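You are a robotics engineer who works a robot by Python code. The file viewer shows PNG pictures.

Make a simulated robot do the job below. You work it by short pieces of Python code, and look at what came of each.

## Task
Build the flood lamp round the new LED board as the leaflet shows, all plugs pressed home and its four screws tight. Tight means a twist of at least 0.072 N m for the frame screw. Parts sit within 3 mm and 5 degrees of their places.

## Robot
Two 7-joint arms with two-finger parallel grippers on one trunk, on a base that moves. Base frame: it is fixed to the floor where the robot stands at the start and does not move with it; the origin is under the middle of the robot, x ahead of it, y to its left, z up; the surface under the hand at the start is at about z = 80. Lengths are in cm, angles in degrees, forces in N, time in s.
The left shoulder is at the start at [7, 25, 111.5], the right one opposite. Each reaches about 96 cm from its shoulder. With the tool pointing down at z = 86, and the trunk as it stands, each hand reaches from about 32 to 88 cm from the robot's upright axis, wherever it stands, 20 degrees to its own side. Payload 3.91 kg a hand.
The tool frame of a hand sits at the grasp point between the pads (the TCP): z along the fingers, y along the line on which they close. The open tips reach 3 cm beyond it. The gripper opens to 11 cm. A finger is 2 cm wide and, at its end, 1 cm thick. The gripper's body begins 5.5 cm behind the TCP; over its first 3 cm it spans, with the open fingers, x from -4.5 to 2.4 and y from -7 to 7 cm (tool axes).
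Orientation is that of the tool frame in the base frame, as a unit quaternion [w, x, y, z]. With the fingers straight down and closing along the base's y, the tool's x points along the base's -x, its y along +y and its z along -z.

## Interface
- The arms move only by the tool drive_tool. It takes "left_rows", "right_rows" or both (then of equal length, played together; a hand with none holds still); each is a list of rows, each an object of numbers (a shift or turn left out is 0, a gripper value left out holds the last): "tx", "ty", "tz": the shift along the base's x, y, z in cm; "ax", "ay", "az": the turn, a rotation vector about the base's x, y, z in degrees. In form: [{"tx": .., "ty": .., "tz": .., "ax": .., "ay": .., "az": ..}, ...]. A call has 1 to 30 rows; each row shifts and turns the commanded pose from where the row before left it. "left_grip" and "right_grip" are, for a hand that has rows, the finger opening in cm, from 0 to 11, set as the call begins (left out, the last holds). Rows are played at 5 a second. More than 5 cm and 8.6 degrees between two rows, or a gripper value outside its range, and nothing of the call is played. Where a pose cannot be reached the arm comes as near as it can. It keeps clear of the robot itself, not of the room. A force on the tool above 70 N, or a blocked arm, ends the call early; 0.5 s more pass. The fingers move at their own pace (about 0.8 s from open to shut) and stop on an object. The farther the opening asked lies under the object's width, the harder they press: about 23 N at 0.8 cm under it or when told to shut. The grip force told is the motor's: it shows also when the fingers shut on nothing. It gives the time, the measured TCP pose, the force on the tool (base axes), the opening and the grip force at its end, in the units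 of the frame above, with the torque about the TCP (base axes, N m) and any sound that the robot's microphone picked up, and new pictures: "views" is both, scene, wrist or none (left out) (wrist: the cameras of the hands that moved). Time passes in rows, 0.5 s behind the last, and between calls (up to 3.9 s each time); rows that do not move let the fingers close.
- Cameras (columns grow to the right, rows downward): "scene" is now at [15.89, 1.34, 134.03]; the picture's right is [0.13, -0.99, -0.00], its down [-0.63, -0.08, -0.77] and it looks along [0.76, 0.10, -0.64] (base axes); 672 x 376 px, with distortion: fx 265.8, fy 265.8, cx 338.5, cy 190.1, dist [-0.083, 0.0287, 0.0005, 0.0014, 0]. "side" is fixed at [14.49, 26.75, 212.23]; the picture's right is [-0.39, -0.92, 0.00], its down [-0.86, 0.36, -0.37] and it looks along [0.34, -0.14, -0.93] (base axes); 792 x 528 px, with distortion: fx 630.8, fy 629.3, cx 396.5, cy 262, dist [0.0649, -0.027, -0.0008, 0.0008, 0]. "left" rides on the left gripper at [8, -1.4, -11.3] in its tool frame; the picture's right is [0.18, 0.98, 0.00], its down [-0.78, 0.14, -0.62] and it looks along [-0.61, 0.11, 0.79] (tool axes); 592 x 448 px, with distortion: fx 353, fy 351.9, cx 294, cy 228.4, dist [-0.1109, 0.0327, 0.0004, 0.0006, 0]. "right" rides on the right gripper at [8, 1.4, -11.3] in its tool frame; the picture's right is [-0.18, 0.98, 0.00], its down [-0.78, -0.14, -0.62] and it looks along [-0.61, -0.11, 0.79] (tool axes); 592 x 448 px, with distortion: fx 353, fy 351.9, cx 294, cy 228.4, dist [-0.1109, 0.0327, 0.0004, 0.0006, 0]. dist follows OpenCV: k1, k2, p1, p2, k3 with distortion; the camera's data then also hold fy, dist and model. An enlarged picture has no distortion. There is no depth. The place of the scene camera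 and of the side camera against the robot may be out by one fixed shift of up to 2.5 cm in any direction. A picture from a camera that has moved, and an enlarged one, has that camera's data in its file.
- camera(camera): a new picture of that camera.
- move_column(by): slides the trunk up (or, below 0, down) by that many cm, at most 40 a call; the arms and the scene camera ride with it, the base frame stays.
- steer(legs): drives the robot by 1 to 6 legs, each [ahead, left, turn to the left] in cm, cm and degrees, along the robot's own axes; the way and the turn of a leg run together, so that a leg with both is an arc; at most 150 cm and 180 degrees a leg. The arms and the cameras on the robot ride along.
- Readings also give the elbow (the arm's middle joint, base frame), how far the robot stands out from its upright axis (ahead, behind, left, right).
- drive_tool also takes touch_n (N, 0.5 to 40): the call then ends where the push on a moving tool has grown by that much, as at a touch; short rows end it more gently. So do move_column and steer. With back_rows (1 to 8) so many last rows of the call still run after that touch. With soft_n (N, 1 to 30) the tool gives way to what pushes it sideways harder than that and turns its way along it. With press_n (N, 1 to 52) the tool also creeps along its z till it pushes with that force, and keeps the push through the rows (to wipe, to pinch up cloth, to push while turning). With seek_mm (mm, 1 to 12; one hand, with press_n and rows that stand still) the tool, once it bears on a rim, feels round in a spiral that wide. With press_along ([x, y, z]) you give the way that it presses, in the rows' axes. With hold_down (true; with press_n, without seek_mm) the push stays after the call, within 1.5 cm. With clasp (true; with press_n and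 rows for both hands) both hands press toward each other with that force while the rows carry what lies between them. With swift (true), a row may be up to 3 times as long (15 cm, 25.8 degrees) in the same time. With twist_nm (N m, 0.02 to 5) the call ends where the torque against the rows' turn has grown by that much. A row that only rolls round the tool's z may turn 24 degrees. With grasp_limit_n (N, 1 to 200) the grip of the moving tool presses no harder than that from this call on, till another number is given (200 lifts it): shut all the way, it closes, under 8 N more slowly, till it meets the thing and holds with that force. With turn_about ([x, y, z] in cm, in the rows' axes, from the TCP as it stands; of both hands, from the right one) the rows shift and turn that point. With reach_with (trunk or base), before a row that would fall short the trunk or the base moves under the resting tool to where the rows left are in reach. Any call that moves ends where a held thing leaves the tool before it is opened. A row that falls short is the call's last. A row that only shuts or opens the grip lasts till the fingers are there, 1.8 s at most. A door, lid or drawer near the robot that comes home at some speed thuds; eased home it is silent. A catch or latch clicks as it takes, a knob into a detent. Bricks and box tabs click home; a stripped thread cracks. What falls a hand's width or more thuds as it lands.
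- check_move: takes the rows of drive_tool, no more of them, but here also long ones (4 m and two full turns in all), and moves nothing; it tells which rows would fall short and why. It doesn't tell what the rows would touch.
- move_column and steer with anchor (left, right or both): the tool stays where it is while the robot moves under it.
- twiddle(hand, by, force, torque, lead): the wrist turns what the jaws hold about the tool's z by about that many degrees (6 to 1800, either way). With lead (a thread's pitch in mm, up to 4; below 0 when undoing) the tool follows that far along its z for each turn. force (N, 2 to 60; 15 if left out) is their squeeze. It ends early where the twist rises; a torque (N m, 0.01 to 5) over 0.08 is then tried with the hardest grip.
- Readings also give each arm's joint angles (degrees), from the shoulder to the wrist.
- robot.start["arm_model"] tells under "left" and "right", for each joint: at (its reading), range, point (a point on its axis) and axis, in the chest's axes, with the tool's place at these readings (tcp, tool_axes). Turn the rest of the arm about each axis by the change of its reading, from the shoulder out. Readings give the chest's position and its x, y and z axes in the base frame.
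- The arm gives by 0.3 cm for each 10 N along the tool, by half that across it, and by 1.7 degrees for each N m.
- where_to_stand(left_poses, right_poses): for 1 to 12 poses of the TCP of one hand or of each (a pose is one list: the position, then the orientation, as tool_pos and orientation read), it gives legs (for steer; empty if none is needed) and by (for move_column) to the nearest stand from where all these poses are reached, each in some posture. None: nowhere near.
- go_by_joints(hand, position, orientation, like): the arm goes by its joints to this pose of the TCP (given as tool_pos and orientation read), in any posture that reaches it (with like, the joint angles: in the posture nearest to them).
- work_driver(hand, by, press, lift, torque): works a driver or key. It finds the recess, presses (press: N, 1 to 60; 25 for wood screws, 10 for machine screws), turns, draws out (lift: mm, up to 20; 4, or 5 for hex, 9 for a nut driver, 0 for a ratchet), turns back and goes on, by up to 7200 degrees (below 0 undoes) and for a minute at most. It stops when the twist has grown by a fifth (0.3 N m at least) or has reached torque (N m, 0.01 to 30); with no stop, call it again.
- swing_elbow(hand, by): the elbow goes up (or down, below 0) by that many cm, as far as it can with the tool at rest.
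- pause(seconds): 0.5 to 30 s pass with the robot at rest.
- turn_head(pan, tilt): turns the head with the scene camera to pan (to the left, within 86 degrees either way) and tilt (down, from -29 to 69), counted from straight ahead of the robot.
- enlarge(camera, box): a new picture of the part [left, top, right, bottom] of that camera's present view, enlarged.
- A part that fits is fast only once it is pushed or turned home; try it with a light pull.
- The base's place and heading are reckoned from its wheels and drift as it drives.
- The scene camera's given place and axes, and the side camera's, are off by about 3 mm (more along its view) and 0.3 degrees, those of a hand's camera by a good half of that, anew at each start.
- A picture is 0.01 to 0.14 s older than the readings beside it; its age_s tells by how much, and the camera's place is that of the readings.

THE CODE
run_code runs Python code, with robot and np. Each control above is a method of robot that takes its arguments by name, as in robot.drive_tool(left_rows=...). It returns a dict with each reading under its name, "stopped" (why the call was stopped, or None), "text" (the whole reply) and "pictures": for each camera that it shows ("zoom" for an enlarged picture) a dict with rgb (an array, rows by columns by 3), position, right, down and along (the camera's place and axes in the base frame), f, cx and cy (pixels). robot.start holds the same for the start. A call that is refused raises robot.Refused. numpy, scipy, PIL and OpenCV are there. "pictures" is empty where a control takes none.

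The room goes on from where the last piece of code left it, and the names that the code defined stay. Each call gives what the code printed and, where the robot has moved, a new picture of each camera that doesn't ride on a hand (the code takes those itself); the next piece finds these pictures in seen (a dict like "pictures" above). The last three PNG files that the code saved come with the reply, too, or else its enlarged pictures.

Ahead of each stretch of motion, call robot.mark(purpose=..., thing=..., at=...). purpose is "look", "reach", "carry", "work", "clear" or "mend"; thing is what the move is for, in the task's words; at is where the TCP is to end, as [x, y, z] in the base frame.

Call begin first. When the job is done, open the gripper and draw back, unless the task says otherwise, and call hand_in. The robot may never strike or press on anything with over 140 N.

Request:
begin()

```text
The code runs in /workdir/runs/start0.
clock: 0.0
left_tool_pos: [55.52, 15.87, 109.76]
left_orientation: [-0.001, 0.0, 1.0, 0.0]
left_wrist_force: [0.5, 0.4, -0.2]
left_moment: [0.02, 0.0, 0.02]
left_grip_width: 10.99
left_grasp_force: 0.1
left_joint angles: [91.1, 34.5, -64.6, 101.6, 96.4, -115.2, 68.7]
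left_elbow: [41.0, 45.89, 113.17]
right_tool_pos: [44.28, -23.49, 113.45]
right_orientation: [-0.001, 0.0, 1.0, -0.001]
right_wrist_force: [0.3, -0.5, -0.5]
right_moment: [0.0, -0.04, 0.0]
right_grip_width: 10.98
right_grasp_force: 0.1
right_joint angles: [98.2, 50.9, -63.6, 119.3, -68.0, 115.2, -105.4]
right_elbow: [33.23, -54.82, 116.16]
trunk travel left (down, up): [-55.0, 39.0]
robot x, y, heading: [-0.02, -0.26, -0.3]
stands out: [60.6, 29.0, 54.3, 62.9]
chest position: [0.41, -0.03, 111.51]
chest axes: [[1.0, 0.0, -0.0039], [0.0, 1.0, 0.0004], [0.0039, -0.0004, 1.0]]
head pan, tilt: [7.6, 39.5]
at 0 s; pictures: scene, side
```

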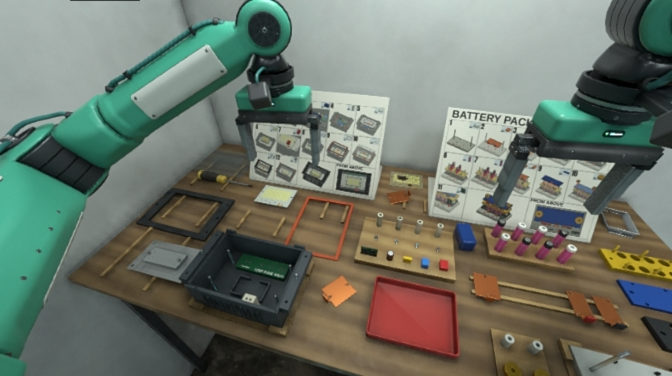

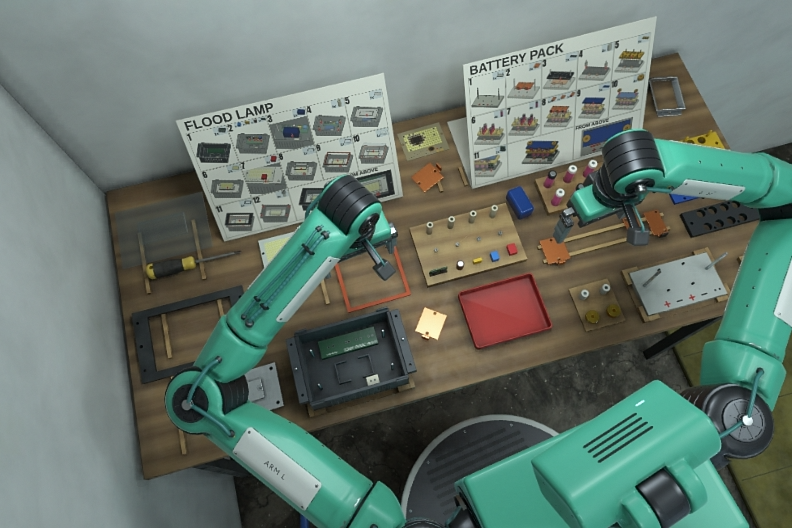

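```python
from PIL import Image
import cv2, json
def save(p,name):
    Image.fromarray(p['rgb']).save(name)
def zoom(cam,box,name=None):
    r=robot.enlarge(camera=cam,box=box)
    p=r['pictures']['zoom']
    if name: save(p,name)
    return p
p=zoom('side',[170,70,410,245],'a.png'); print(p['rgb'].shape, {k:v for k,v in p.items() if k!='rgb'})
p=zoom('scene',[235,85,395,205],'b.png')
print(robot.start.keys()); print(robot.start['arm_model'])
```

```text
(524, 792, 3) {'position': array([ 14.49,  26.75, 212.23]), 'right': array([-0.3909, -0.9204,  0.    ]), 'down': array([-0.8568,  0.3639, -0.3653]), 'along': array([ 0.3363, -0.1428, -0.9309]), 'f': 1894.8, 'cx': 713.4, 'cy': 574.3, 'age_s': 0.028}
dict_keys(['stopped', 'text', 'clock', 'left_tool_pos', 'left_orientation', 'left_wrist_force', 'left_moment', 'left_grip_width', 'left_grasp_force', 'left_joint angles', 'left_elbow', 'right_tool_pos', 'right_orientation', 'right_wrist_force', 'right_moment', 'right_grip_width', 'right_grasp_force', 'right_joint angles', 'right_elbow', 'trunk travel left (down, up)', 'robot x, y, heading', 'stands out', 'chest position', 'chest axes', 'head pan, tilt', 'pictures', 'arm_model'])
{'left': {'at': [91.09, 34.46, -64.55, 101.56, 96.4, -115.24, 68.72], 'range': [[-66.0, 170.0], [-23.0, 147.0], [-147.0, 147.0], [2.0, 144.0], [-164.0, 164.0], [-115.0, 115.0], [-172.0, 172.0]], 'point': [[6.57, 17.48, 0.05], [6.57, 25.04, 0.05], [16.46, 31.83, 0.27], [40.54, 46.18, 1.68], [46.21, 37.02, 6.97], [54.41, 15.82, 17.76], [54.44, 15.82, 12.26]], 'axis': [[0.0, -1.0, 0.0004], [-0.0229, 0.0004, 0.9997], [-0.8243, -0.5658, -0.0187], [0.2637, -0.3546, -0.8971], [-0.3257, 0.8427, -0.4288], [-0.9317, -0.3632, -0.0061], [-0.0066, 0.0003, 1.0]], 'slides': [False, False, False, False, False, False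, False], 'tcp': [54.53, 15.81, -1.24], 'tool_axes': [[-1.0, -0.0002, -0.0066], [-0.0002, 1.0, -0.0003], [0.0066, -0.0003, -1.0]]}, 'right': {'at': [98.17, 50.86, -63.62, 119.3, -67.99, 115.16, -105.39], 'range': [[-66.0, 170.0], [-23.0, 147.0], [-147.0, 147.0], [2.0, 144.0], [-164.0, 164.0], [-115.0, 115.0], [-172.0, 172.0]], 'point': [[6.57, -17.4, 0.07], [6.57, -24.96, 0.07], [14.06, -34.27, 1.18], [32.79, -54.85, 4.84], [37.3, -45.32, 10.58], [43.27, -23.35, 21.31], [43.31, -23.36, 15.81]], 'axis': [[0.0, -1.0, 0.0004], [0.1459, -0.0004, -0.9893], [0.6244, -0.7756, 0.0923], [-0.4717, -0.2802, 0.8361], [0.2373, 0.8729, 0.4264], [-0.9641, 0.2653, -0.0067], [0.0068, -0.0005, -1.0]], 'slides': [False, False, False, False, False, False, False], 'tcp': [43.4, -23.36, 2.31], 'tool_axes': [[-1.0, -0.0001, -0.0068], [-0.0001, 1.0, -0.0005], [0.0068, -0.0005, -1.0]]}}
at 0 s; pictures: a.png, b.png
```

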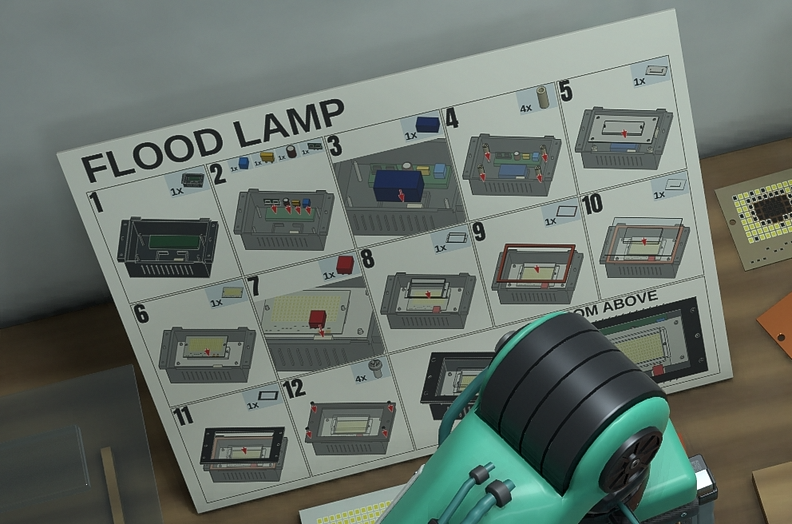

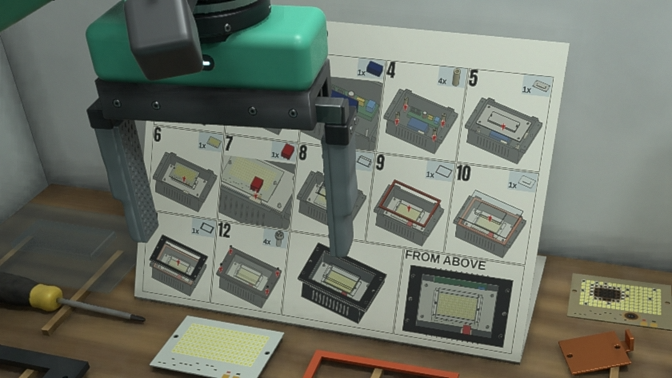

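```python
import os; print(os.getcwd())
p=zoom('side',[190,110,290,176],'a.png')
p=zoom('side',[270,85,370,151],'b.png')
p=zoom('side',[205,150,305,216],'c.png')
```

```text
/workdir/runs/start0
at 0 s; pictures: a.png, b.png, c.png
```

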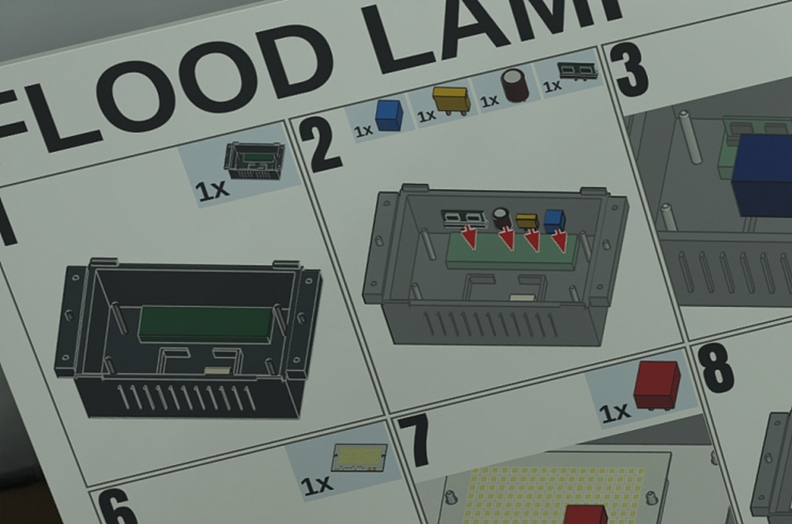

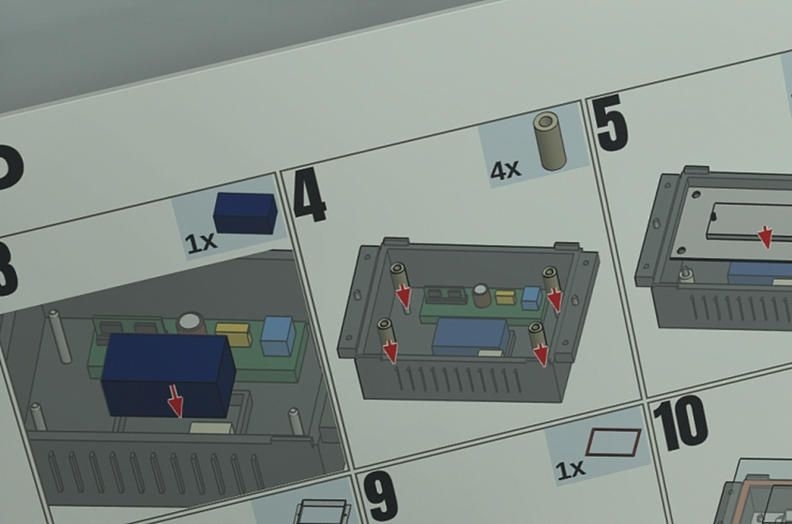

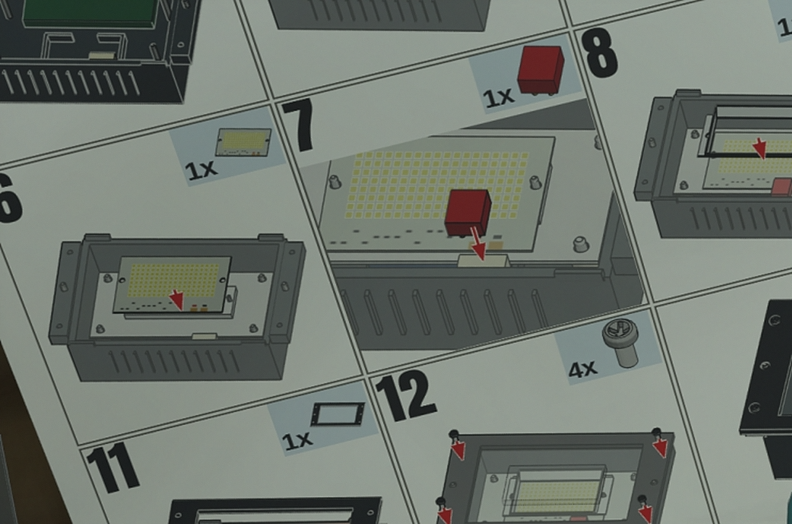

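```python
p=zoom('side',[315,80,415,146],'a.png')
p=zoom('side',[280,125,400,190],'b.png')
p=zoom('scene',[300,140,385,196],'c.png')
```

```text
at 0 s; pictures: a.png, b.png, c.png
```

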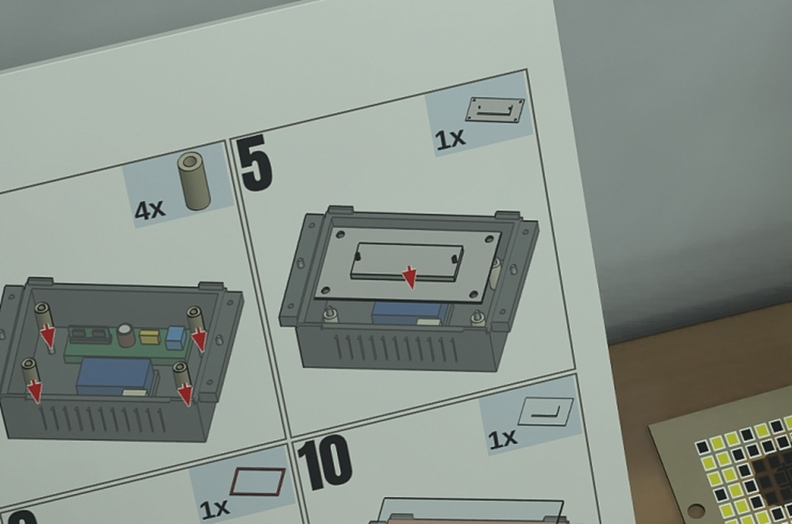

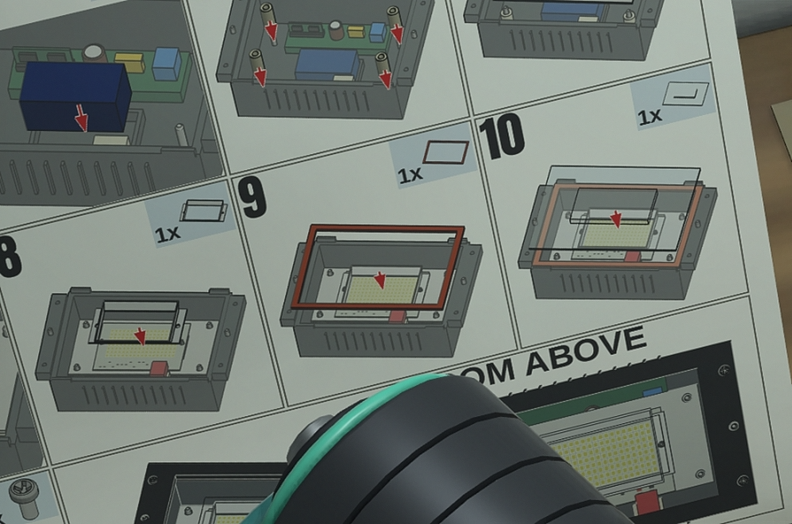

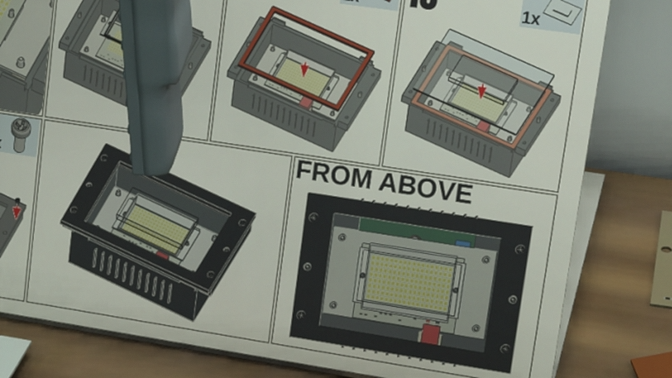

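```python
p=zoom('side',[280,295,450,420],'a.png')
p=zoom('side',[400,185,550,295],'b.png')
p=zoom('side',[100,190,370,370],'c.png')
```

```text
at 0 s; pictures: a.png, b.png, c.png
```

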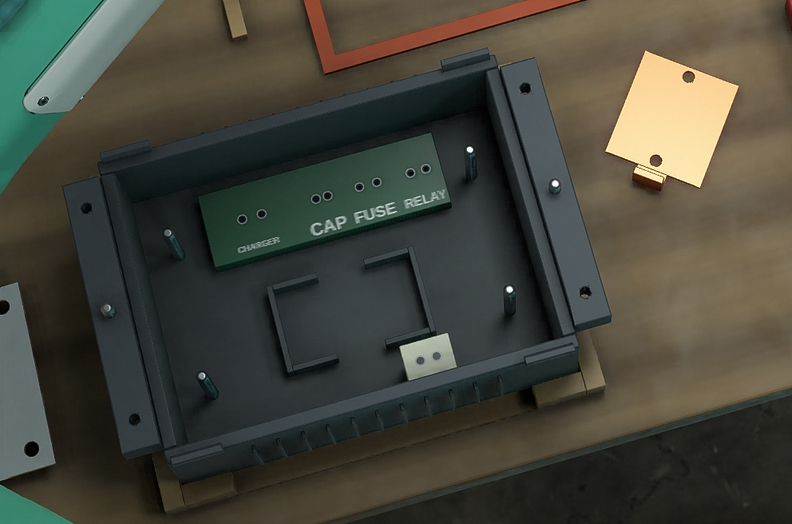

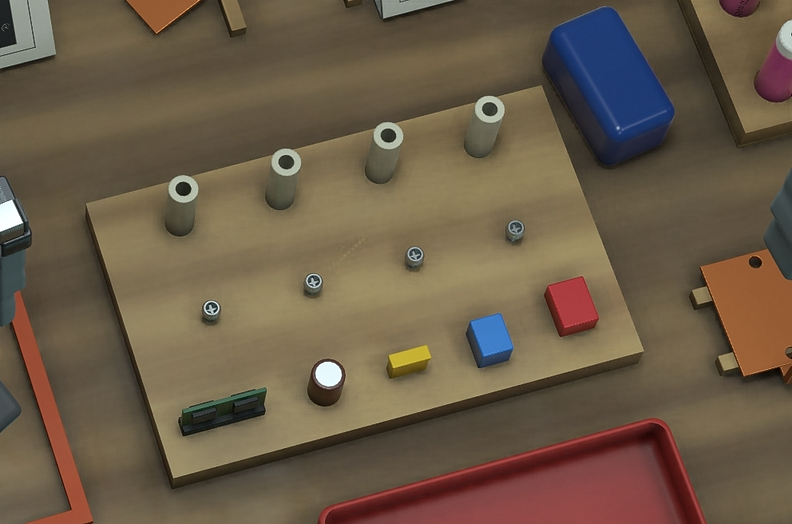

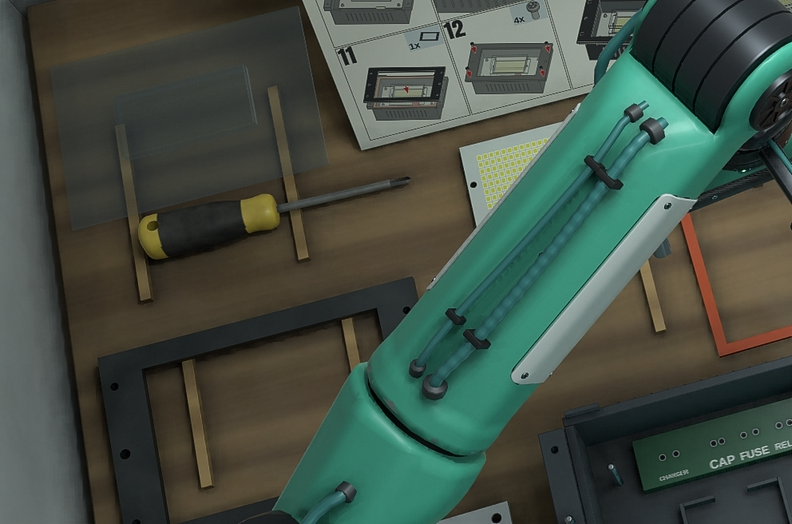

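```python
p=zoom('side',[610,55,742,143],'a.png')
p=zoom('scene',[110,140,290,290],'b.png')
p=zoom('scene',[170,190,370,340],'c.png')
```

```text
at 0 s; pictures: a.png, b.png, c.png
```

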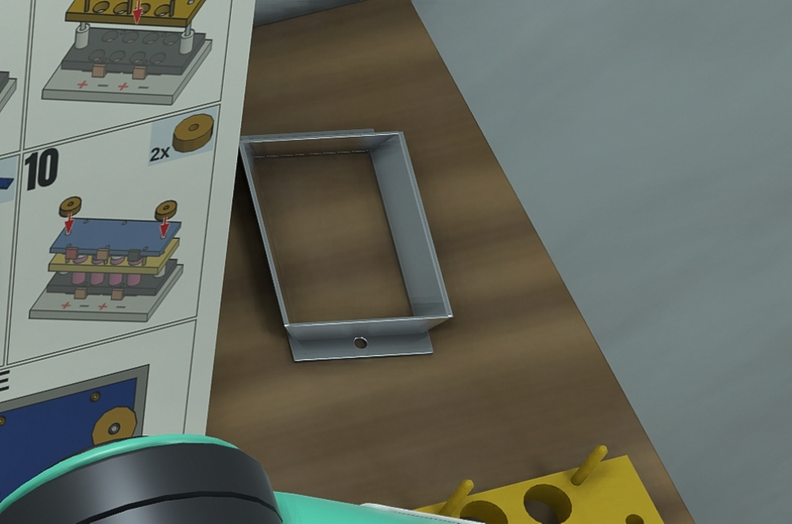

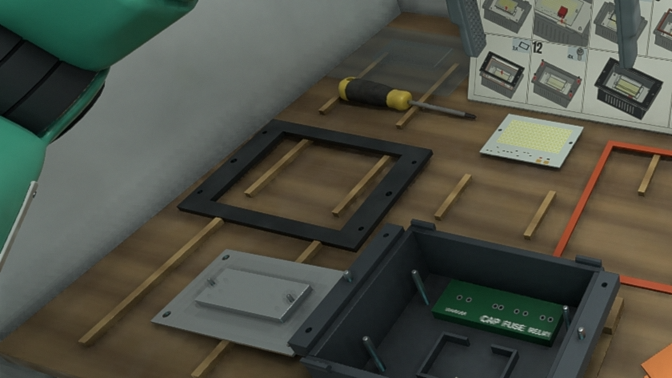

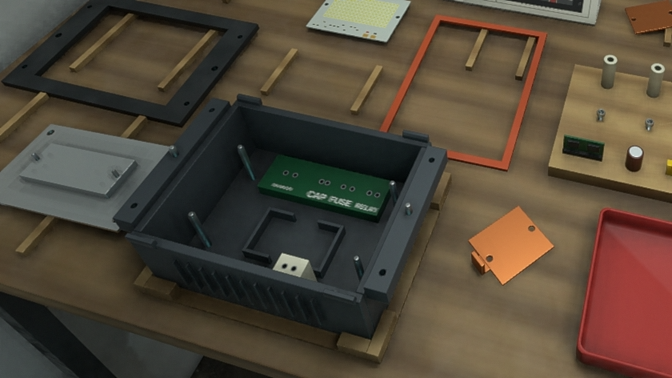

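```python
pl=robot.camera(camera='left')['pictures']['left']; save(pl,'a.png')
pr=robot.camera(camera='right')['pictures']['right']; save(pr,'b.png')
print({k:v for k,v in pl.items() if k!='rgb'})
print({k:v for k,v in pr.items() if k!='rgb'})
for c in ['scene','side']:
    print({k:v for k,v in robot.start['pictures'][c].items() if k!='rgb'})
```

```text
{'position': array([ 47.44,  14.14, 121.25]), 'right': array([-1.783e-01,  9.840e-01,  8.000e-04]), 'down': array([0.7768, 0.1403, 0.6138]), 'along': array([ 0.6039,  0.11  , -0.7894]), 'f': 353.0, 'cx': 294.0, 'cy': 228.4, 'fy': 351.9, 'dist': array([-0.1109,  0.0327,  0.0004,  0.0006,  0.    ]), 'model': 'radial', 'age_s': 0.023}
{'position': array([ 36.18, -21.85, 124.73]), 'right': array([ 1.78e-01,  9.84e-01, -9.00e-04]), 'down': array([ 0.7759, -0.1398,  0.6152]), 'along': array([ 0.6052, -0.1102, -0.7883]), 'f': 353.0, 'cx': 294.0, 'cy': 228.4, 'fy': 351.9, 'dist': array([-0.1109,  0.0327,  0.0004,  0.0006,  0.    ]), 'model': 'radial', 'age_s': 0.025}
{'position': array([ 15.89,   1.34, 134.03]), 'right': array([ 1.327e-01, -9.912e-01, -9.000e-04]), 'down': array([-0.633 , -0.084 , -0.7695]), 'along': array([ 0.7627,  0.1026, -0.6386]), 'f': 265.8, 'cx': 338.5, 'cy': 190.1, 'fy': 265.8, 'dist': array([-0.083 ,  0.0287,  0.0005,  0.0014,  0.    ]), 'model': 'radial', 'age_s': 0.027}
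{'position': array([ 14.49,  26.75, 212.23]), 'right': array([-0.3909, -0.9204,  0.    ]), 'down': array([-0.8568,  0.3639, -0.3653]), 'along': array([ 0.3363, -0.1428, -0.9309]), 'f': 630.8, 'cx': 396.5, 'cy': 262.0, 'fy': 629.3, 'dist': array([ 0.0649, -0.027 , -0.0008,  0.0008,  0.    ]), 'model': 'radial', 'age_s': 0.028}
at 0 s; pictures: a.png, b.png
```

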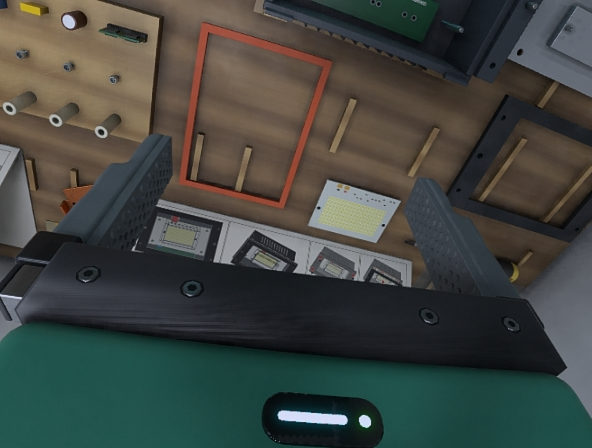

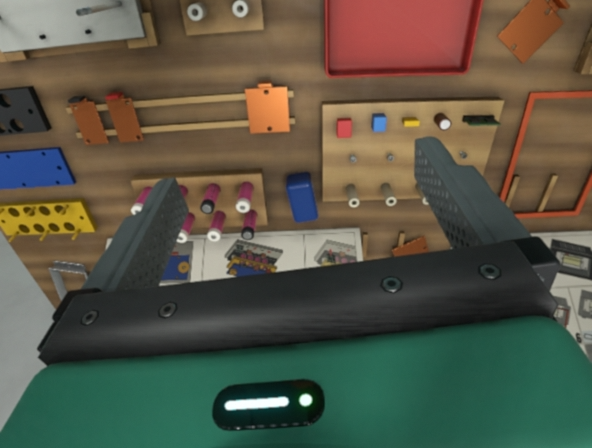

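```python
lib = r'''
import numpy as np, cv2
from PIL import Image, ImageDraw
from scipy.spatial.transform import Rotation as Rot
SIZE={'scene':(672,376),'side':(792,528),'left':(592,448),'right':(592,448)}
def camR(p): return np.array([p['right'],p['down'],p['along']],float)
def proj(p,X):
    X=np.asarray(X,float); sh=X.shape[:-1]; X=X.reshape(-1,3)
    c=(X-np.asarray(p['position']))@camR(p).T
    x=c[:,0]/c[:,2]; y=c[:,1]/c[:,2]
    if 'dist' in p and p['dist'] is not None:
        k1,k2,p1,p2,k3=p['dist']; r2=x*x+y*y; s=1+k1*r2+k2*r2*r2+k3*r2**3
        x,y=x*s+2*p1*x*y+p2*(r2+2*x*x), y*s+p1*(r2+2*y*y)+2*p2*x*y
    return np.stack([p['f']*x+p['cx'],p.get('fy',p['f'])*y+p['cy']],-1).reshape(sh+(2,))
def ray(p,uv):
    x=(uv[0]-p['cx'])/p['f']; y=(uv[1]-p['cy'])/p.get('fy',p['f'])
    if 'dist' in p and p['dist'] is not None:
        k1,k2,p1,p2,k3=p['dist']; x0,y0=x,y
        for i in range(30):
            r2=x*x+y*y; s=1+k1*r2+k2*r2*r2+k3*r2**3
            x=(x0-2*p1*x*y-p2*(r2+2*x*x))/s; y=(y0-p1*(r2+2*y*y)-2*p2*x*y)/s
    d=np.array([x,y,1.0])@camR(p); return d/np.linalg.norm(d)
def onz(p,uv,z):
    d=ray(p,uv); o=np.asarray(p['position'],float); return o+d*(z-o[2])/d[2]
def tri(obs):
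    A=np.zeros((3,3)); b=np.zeros(3)
    for p,uv in obs:
        d=ray(p,uv); M=np.eye(3)-np.outer(d,d); A+=M; b+=M@np.asarray(p['position'],float)
    X=np.linalg.solve(A,b)
    res=[np.linalg.norm(np.cross(X-np.asarray(p['position']),ray(p,uv))) for p,uv in obs]
    return X,np.round(res,3)
def save(p,name):
    Image.fromarray(p['rgb'] if isinstance(p,dict) else p).save(name)
def q2R(q): return Rot.from_quat([q[1],q[2],q[3],q[0]]).as_matrix()
def R2q(R):
    x,y,z,w=Rot.from_matrix(R).as_quat(); return [float(w),float(x),float(y),float(z)]
def Rz(a): return Rot.from_euler('z',a,degrees=True).as_matrix()
def Rv(v): return Rot.from_rotvec(np.asarray(v,float),degrees=True).as_matrix()
RD=np.diag([-1.,1.,-1.])
np.set_printoptions(precision=3,suppress=True,linewidth=150)
'''
open('lib.py','w').write(lib); exec(lib)
def zoom(cam,box,name=None):
    r=robot.enlarge(camera=cam,box=[float(b) for b in box])
    p=r['pictures']['zoom']; p['cam']=cam
    if name: save(p,name)
    return p
Z={}
Z['s1']=zoom('side',[400,190,540,283],'a.png')
Z['l1']=zoom('left',[0,0,190,144],'b.png')
Z['r1']=zoom('right',[320,85,510,229],'c.png')
for k in Z: print(k,Z[k]['rgb'].shape,Z[k]['f'],Z[k]['cx'],Z[k]['cy'])
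```

```text
s1 (524, 792, 3) 3544.9 -15.5 405.2
l1 (450, 592, 3) 955.7 877.7 683.5
r1 (450, 592, 3) 1032.9 -76.3 446.9
at 0 s; pictures: a.png, b.png, c.png
```

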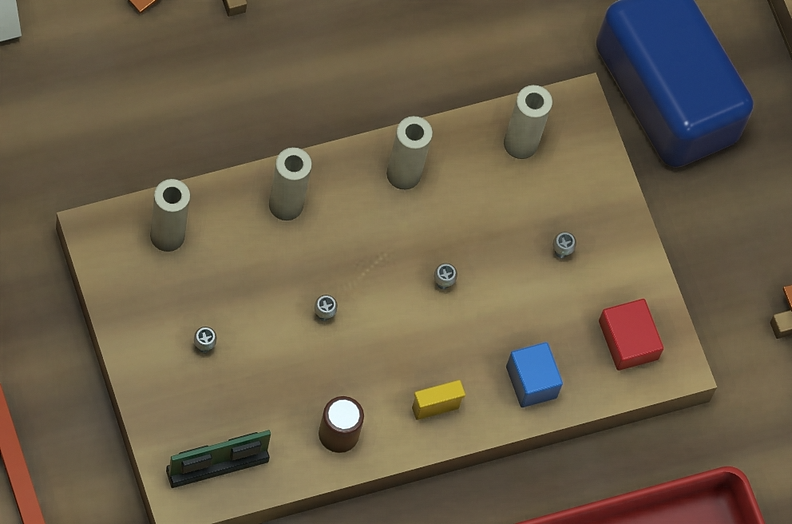

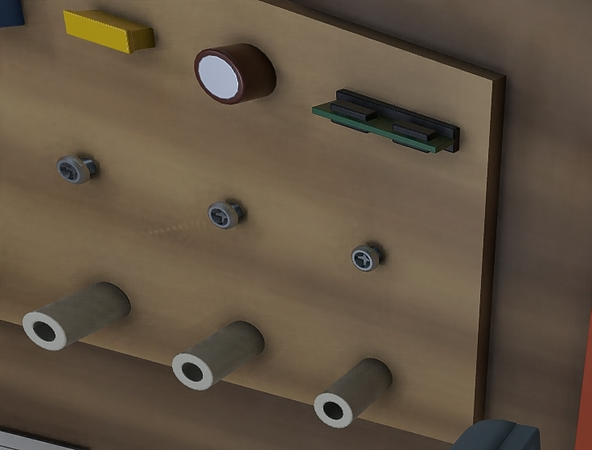

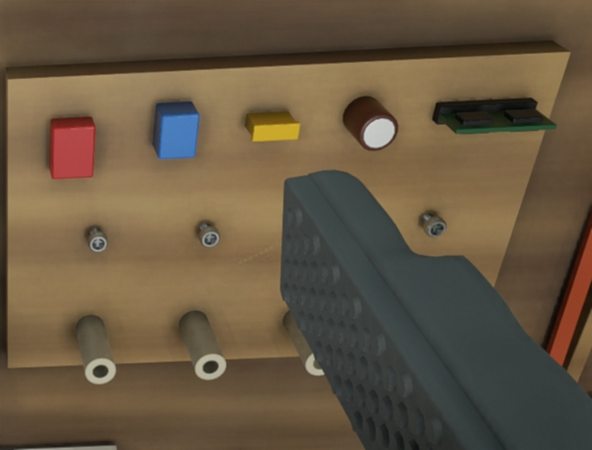

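```python
Z['h1']=zoom('scene',[350,205,470,285],'a.png')
# spacer tops 1..4 (left to right in side), screws 1..4, cap
S={'sp1':(172,195),'sp2':(293.5,164),'sp3':(414,132),'sp4':(534,101),'sc1':(205,337),'sc2':(326,305.5),'sc3':(446,274),'sc4':(565.5,242),'cap':(343.5,414)}
L={'sp1':(333,410),'sp2':(192,372),'sp3':(43.5,331),'sc1':(363,259),'sc2':(220,215),'sc3':(68.5,170),'cap':(217,77)}
Rr={'sp3':(210,367),'sp4':(100,371),'sc1':(437,227),'sc3':(210,238),'sc4':(98,243),'cap':(379,133)}
for k in S:
    o=[]
    if k in L and k in Rr: print(k,'LR',*tri([(Z['l1'],L[k]),(Z['r1'],Rr[k])]))
    if k in L: print(k,'LS',*tri([(Z['l1'],L[k]),(Z['s1'],S[k])]))
    if k in Rr: print(k,'RS',*tri([(Z['r1'],Rr[k]),(Z['s1'],S[k])]))
```

```text
sp1 LS [63.847 -2.185 89.051] [0.279 0.279]
sp2 LS [63.534 -7.135 88.424] [0.209 0.209]
sp3 LR [ 63.911 -13.777  85.781] [0.032 0.032]
sp3 LS [ 63.167 -12.143  87.91 ] [0.195 0.195]
sp3 RS [ 64.967 -13.388  84.094] [0.098 0.098]
sp4 RS [ 64.378 -18.477  83.953] [0.097 0.097]
sc1 LR [60.237 -3.265 82.891] [0.015 0.015]
sc1 LS [58.775 -1.194 87.499] [0.058 0.058]
sc1 RS [61.049 -2.589 81.38 ] [0.036 0.036]
sc2 LS [58.627 -6.34  86.152] [0.058 0.058]
sc3 LR [ 58.95  -13.129  82.993] [0.019 0.019]
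sc3 LS [ 58.268 -11.393  85.463] [0.041 0.041]
sc3 RS [ 59.863 -12.727  81.155] [0.063 0.063]
sc4 RS [ 59.273 -17.826  81.039] [0.052 0.052]
cap LR [54.816 -6.615 84.123] [0.004 0.004]
cap LS [54.108 -4.834 87.214] [0.096 0.096]
cap RS [55.541 -5.997 82.48 ] [0.031 0.031]
at 0 s; pictures: a.png
```

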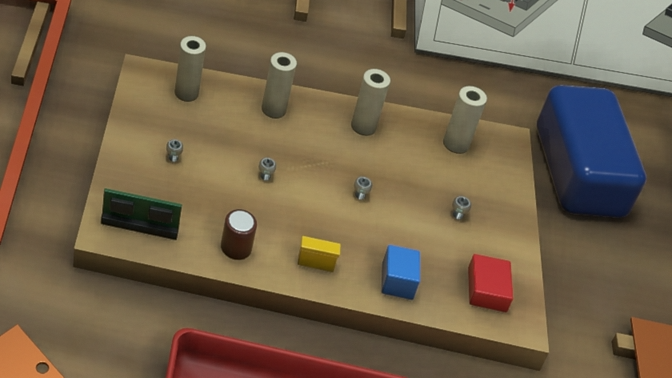

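```python
Z['l2']=zoom('left',[160,10,420,240],'a.png')
Z['l3']=zoom('left',[360,0,592,176],'b.png')
Z['l4']=zoom('left',[400,90,592,300],'c.png')
```

```text
at 0 s; pictures: a.png, b.png, c.png
```

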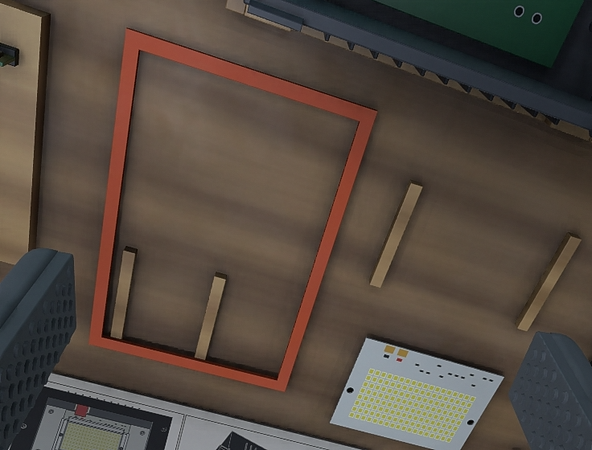

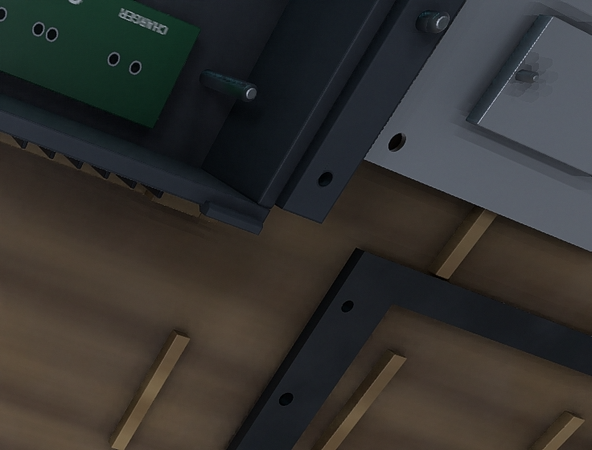

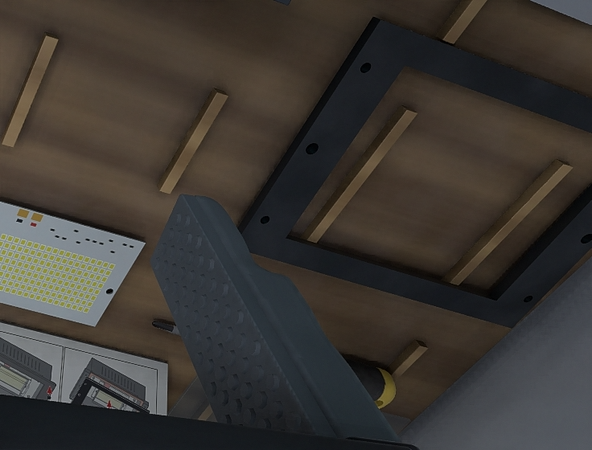

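```python
Z['s2']=zoom('side',[280,295,450,408],'a.png')
Z['h2']=zoom('scene',[240,170,370,270],'b.png')
Z['h3']=zoom('scene',[115,180,255,290],'c.png')
```

```text
at 0 s; pictures: a.png, b.png, c.png
```

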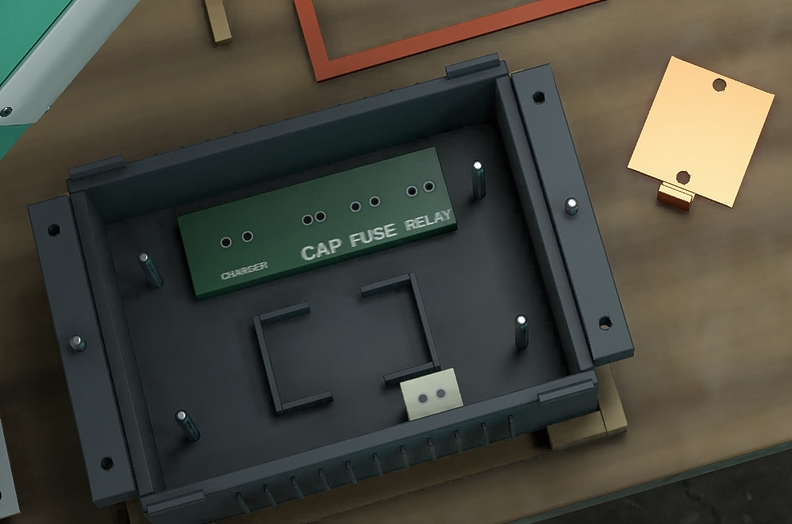

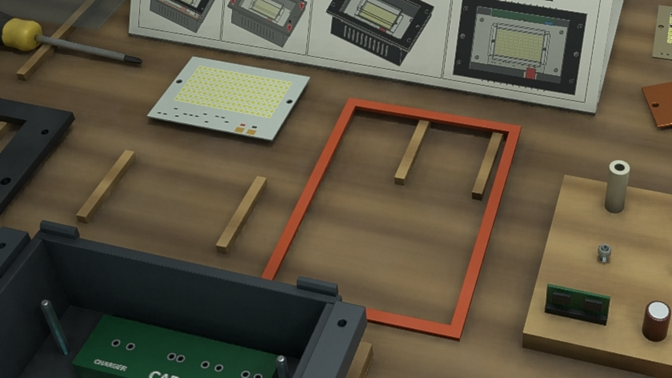

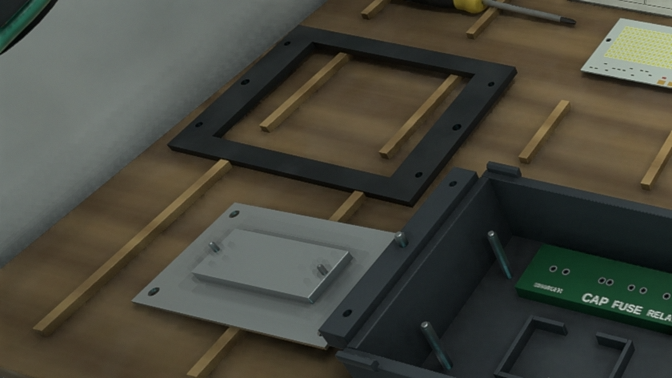

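```python
Z['r2']=zoom('right',[0,180,160,301],'a.png')
Z['s3']=zoom('side',[620,60,752,148],'b.png')
Z['h4']=zoom('scene',[570,190,672,290],'c.png')
```

```text
at 0 s; pictures: a.png, b.png, c.png
```

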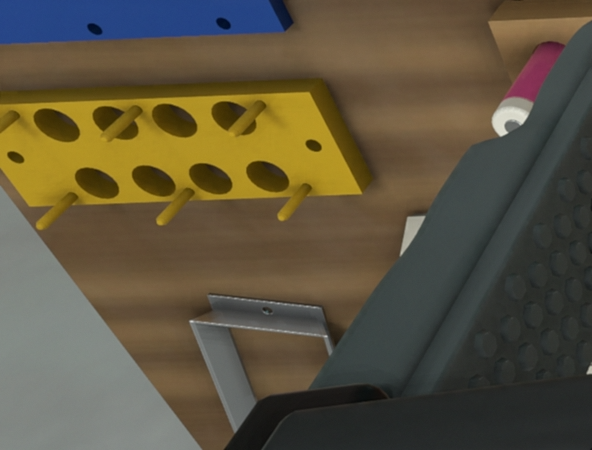

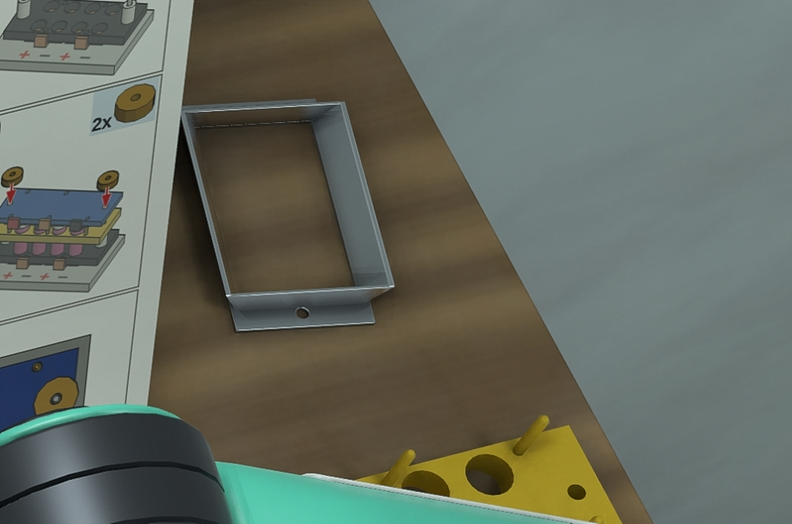

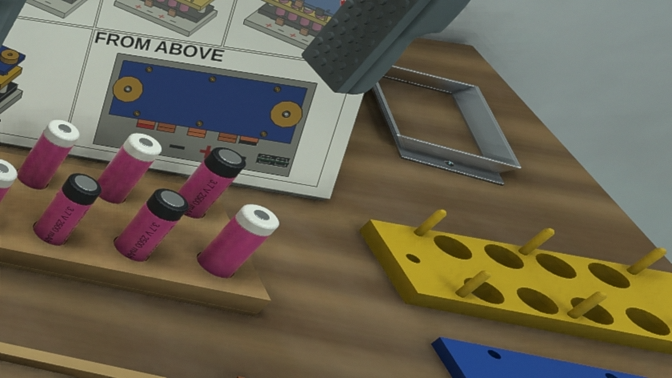

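```python
from scipy.optimize import least_squares
OBS={}
def add(name,*a):
    OBS.setdefault(name,[])
    for k,uv in zip(a[::2],a[1::2]): OBS[name].append((k,uv))
for k in S: add(k,'s1',S[k])
for k in L: add(k,'l1',L[k])
for k in Rr: add(k,'r1',Rr[k])
H={'sp1':(192.5,44.5),'sp2':(283,61),'sp3':(376.5,78),'sp4':(472.5,96),'sc1':(174.5,145),'sc2':(267,163.5),'sc3':(363,182.5),'sc4':(462,202),'cap':(240.5,220.5)}
for k in H: add(k,'h1',H[k])
add('fhFL','s2',(54,230),'l3',(325,179),'h3',(452.5,184))
add('dowL','s2',(77,341),'l3',(440,22),'h3',(400,236))
add('postFL','s2',(144,257),'l3',(250.5,94),'h3',(492,233))
add('chg1','s2',(226,242.5),'l3',(135.5,67.5),'h2',(115.5,343.5))
add('chg2','s2',(247.5,236.5),'l3',(114,59.5),'h2',(130,346))
add('cap1','s2',(307.5,220),'l3',(52,34.5),'h2',(171.5,356.5))
add('cap2','s2',(320.5,216),'l3',(38.5,29.5),'h2',(180,358.5))
add('gNL','s2',(317,81),'l2',(377,112))
add('gNR','l2',(127,29),'h2',(460,338))
add('gFL','l2',(286,390),'h2',(349,98))
add('gFR','l2',(90,343),'h2',(521,127))
add('ledR','l2',(350,390.5),'h2',(289,101.5))
add('ledL','l2',(470.5,422.5),'h2',(179.5,82))
add('frNR','l4',(365.5,68),'h3',(419,175))
add('frMR','l4',(312,149),'h3',(457,127.5))
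add('frFR','l4',(265.5,219.5),'h3',(491,84))
add('frFL','l4',(528,299),'h3',(287,43))
add('rfH','r2',(267,311),'s3',(303,313),'h4',(449.5,163))
add('rfC','r2',(190.5,321),'s3',(394,287),'h4',(521,167.5))
add('yh','r2',(314,146),'h4',(413,258.5))
CAMS=['left','right','scene','side']
def corr(p,dp,dr):
    q=dict(p); R=Rv(dr); q['position']=np.asarray(p['position'])+dp
    for k in ['right','down','along']: q[k]=R@np.asarray(p[k])
    return q
names=list(OBS)
def unpack(x):
    C={c:(x[6*i:6*i+3],x[6*i+3:6*i+6]) for i,c in enumerate(CAMS)}
    return C,x[24:27],x[27:30],x[30:].reshape(-1,3)
def fres(x,verbose=False):
    C,sh1,sh2,P=unpack(x); r=[]
    for n,X in zip(names,P):
        for k,uv in OBS[n]:
            c=Z[k]['cam']; dp,dr=C[c]
            e=proj(corr(Z[k],dp+(sh1 if c=='scene' else sh2 if c=='side' else 0),dr),X)-uv
            r+=list(e/0.8)
            if verbose and np.abs(e).max()>1.2: print(n,k,e)
    for c in CAMS:
        s=0.55 if c in('left','right') else 1
        r+=list(C[c][0]/(0.25*s))+list(C[c][1]/(0.25*s))
    r+=list(sh1/2.)+list(sh2/2.)
    return np.array(r)
x0=np.concatenate([np.zeros(30)]+[tri([(Z[k],uv) for k,uv in OBS[n]])[0] for n in names])
sol=least_squares(fres,x0,loss='soft_l1')
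C,sh1,sh2,P=unpack(sol.x); fres(sol.x,True)
print(C,sh1,sh2)
for n,X in zip(names,P): print(n,X)
```

```text
{'left': (array([ 0.057, -0.009, -0.173]), array([-0.002, -0.047, -0.011])), 'right': (array([-0.061,  0.021,  0.187]), array([-0.042, -0.02 ,  0.034])), 'scene': (array([ 0.005, -0.017, -0.002]), array([0.216, 0.096, 0.127])), 'side': (array([ 0.004, -0.02 , -0.009]), array([ 0.247,  0.065, -0.083]))} [ 0.352 -1.307 -0.131] [ 0.281 -1.594 -0.567]
sp1 [65.227 -3.845 85.755]
sp2 [64.595 -8.769 85.759]
sp3 [ 63.98  -13.716  85.739]
sp4 [ 63.36  -18.65   85.692]
sc1 [60.274 -3.193 82.92 ]
sc2 [59.623 -8.115 82.939]
sc3 [ 59.009 -13.066  82.933]
sc4 [ 58.36  -17.997  82.966]
cap [54.858 -6.532 84.084]
fhFL [51.069 32.953 88.325]
dowL [45.929 33.609 89.204]
postFL [49.093 29.883 86.008]
chg1 [49.226 26.403 82.382]
chg2 [49.11  25.41  82.439]
cap1 [48.755 22.639 82.398]
cap2 [48.687 22.043 82.422]
gNL [55.241 19.776 80.558]
gNR [53.681  5.642 80.522]
gFL [74.555 17.634 81.515]
gFR [73.206  3.509 81.268]
ledR [73.96  22.412 81.155]
ledL [75.381 32.267 80.955]
frNR [57.087 41.334 81.154]
frMR [62.237 40.69  81.421]
frFR [67.243 39.929 81.895]
frFL [70.09  61.493 81.876]
rfH [ 71.618 -70.224  80.43 ]
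rfC [ 70.803 -73.597  81.406]
yh [ 61.461 -60.815  81.4  ]
at 0 s; pictures: none, as the robot has not moved
```

```python
CORR={'scene':(C['scene'][0]+sh1,C['scene'][1]),'side':(C['side'][0]+sh2,C['side'][1])}
def fix(p,cam):
    if cam in CORR: q=corr(p,*CORR[cam])
    else: q=dict(p)
    q['cam']=cam; return q
def pic(cam):
    return fix(robot.camera(camera=cam)['pictures'][cam],cam)
def cz(cam,box,name=None):
    return fix(zoom(cam,box,name),cam)
def zat(cam,X,half,name=None,base=None):
    # enlarge round a 3D point; half = half width in cm
    b=base or pic(cam); uv=proj(b,X); d=np.dot(np.asarray(X)-b['position'],b['along'])
    W,Hh=SIZE[cam]; w=max(half*b['f']/d,W/12.); h=w*Hh/W
    w=min(w,W/2); h=min(h,Hh/2)
    u=np.clip(uv[0],w,W-w); v=np.clip(uv[1],h,Hh-h)
    return cz(cam,[u-w,v-h,u+w,v+h],name)
def ortho(ps,xr,yr,z,res=40,grid=1,name=None):
    # picture up = +x, right = -y
    if isinstance(ps,dict): ps=[ps]
    xs=xr[1]-(np.arange(int((xr[1]-xr[0])*res))+.5)/res; ys=yr[1]-(np.arange(int((yr[1]-yr[0])*res))+.5)/res
    X,Y=np.meshgrid(xs,ys,indexing='ij'); Zz=z(X,Y) if callable(z) else np.full_like(X,z); G=np.stack([X,Y,Zz],-1)
    out=np.zeros(X.shape+(3,),np.uint8)
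    for p in ps:
        uv=proj(p,G).astype(np.float32); h,w=p['rgb'].shape[:2]
        m=(uv[...,0]>=0)&(uv[...,0]<=w-1)&(uv[...,1]>=0)&(uv[...,1]<=h-1)&(((G-p['position'])@np.asarray(p['along']))>0)
        im=cv2.remap(np.ascontiguousarray(p['rgb']),uv[...,0],uv[...,1],cv2.INTER_CUBIC); out[m]=im[m]
    if grid:
        im=Image.fromarray(out); d=ImageDraw.Draw(im,'RGBA')
        for x in np.arange(np.ceil(xr[0]/grid)*grid,xr[1],grid):
            v=(xr[1]-x)*res-.5; d.line([(0,v),(out.shape[1],v)],fill=(0,255,255,60)); d.text((2,v),'%g'%x,fill=(255,255,0,255))
        for y in np.arange(np.ceil(yr[0]/grid)*grid,yr[1],grid):
            u=(yr[1]-y)*res-.5; d.line([(u,0),(u,out.shape[0])],fill=(0,255,255,60)); d.text((u+1,2),'%g'%y,fill=(255,255,0,255))
        out=np.array(im)
    if name: save(out,name)
    return out
tiles=[cz('side',[u,v,u+198,v+132]) for v in (30,140,250,360) for u in (90,260,430,594)]
o=ortho(tiles,(25,100),(-5,75),80.5,res=14,grid=5,name='a.png')
o=ortho(tiles,(25,100),(-85,5),80.5,res=12,grid=5,name='b.png')
```

```text
at 0 s; pictures: a.png, b.png
```

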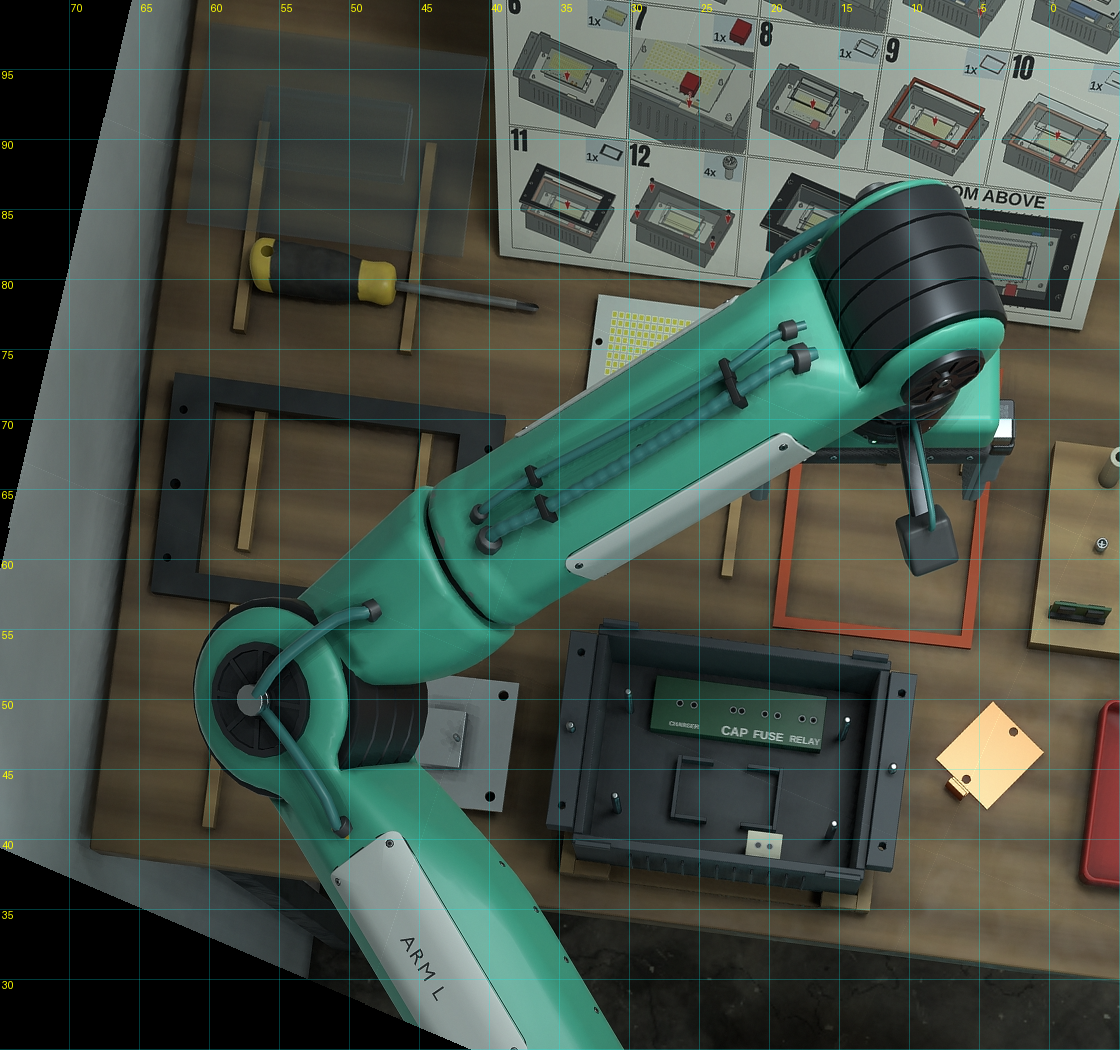

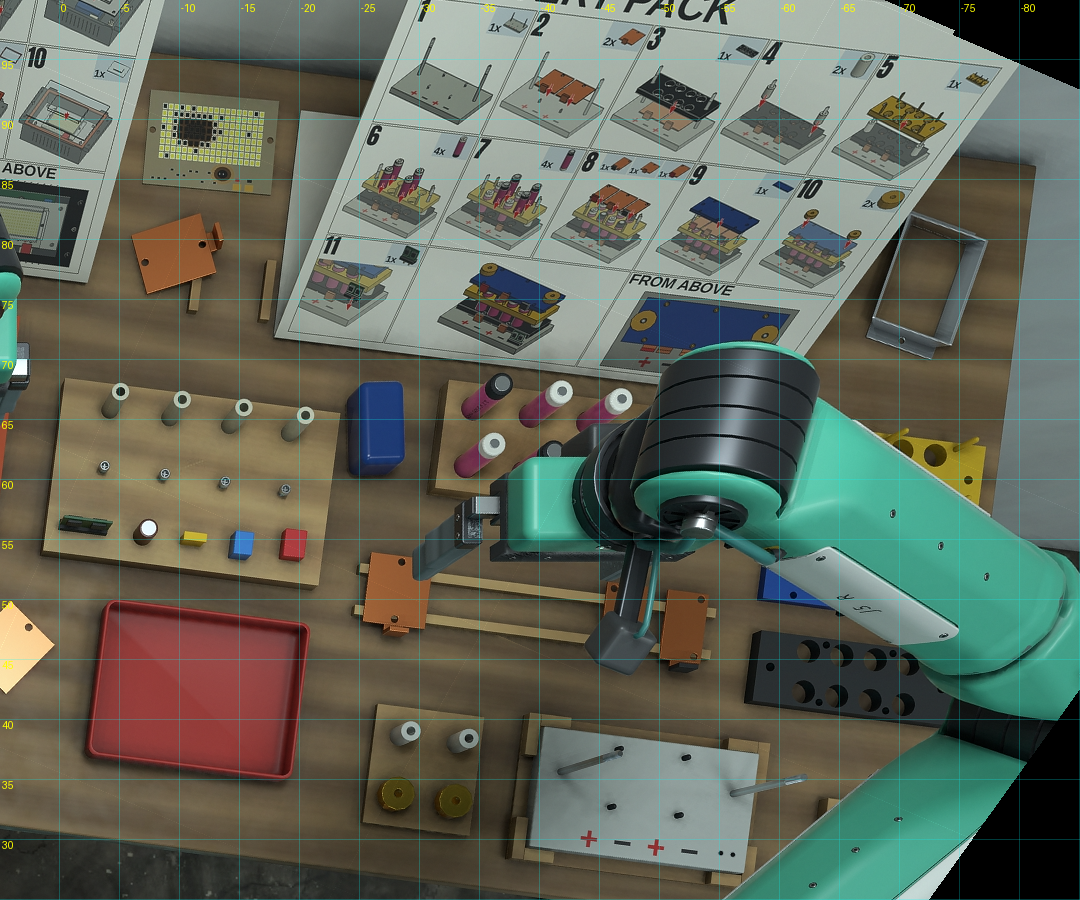

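```python
Z['sH']=cz('side',[286,305,418,393],'a.png')
Z['hH']=cz('scene',[180,222,320,332],'b.png')
Z['hH2']=cz('scene',[215,240,327,303],'c.png')
```

```text
at 0 s; pictures: a.png, b.png, c.png
```

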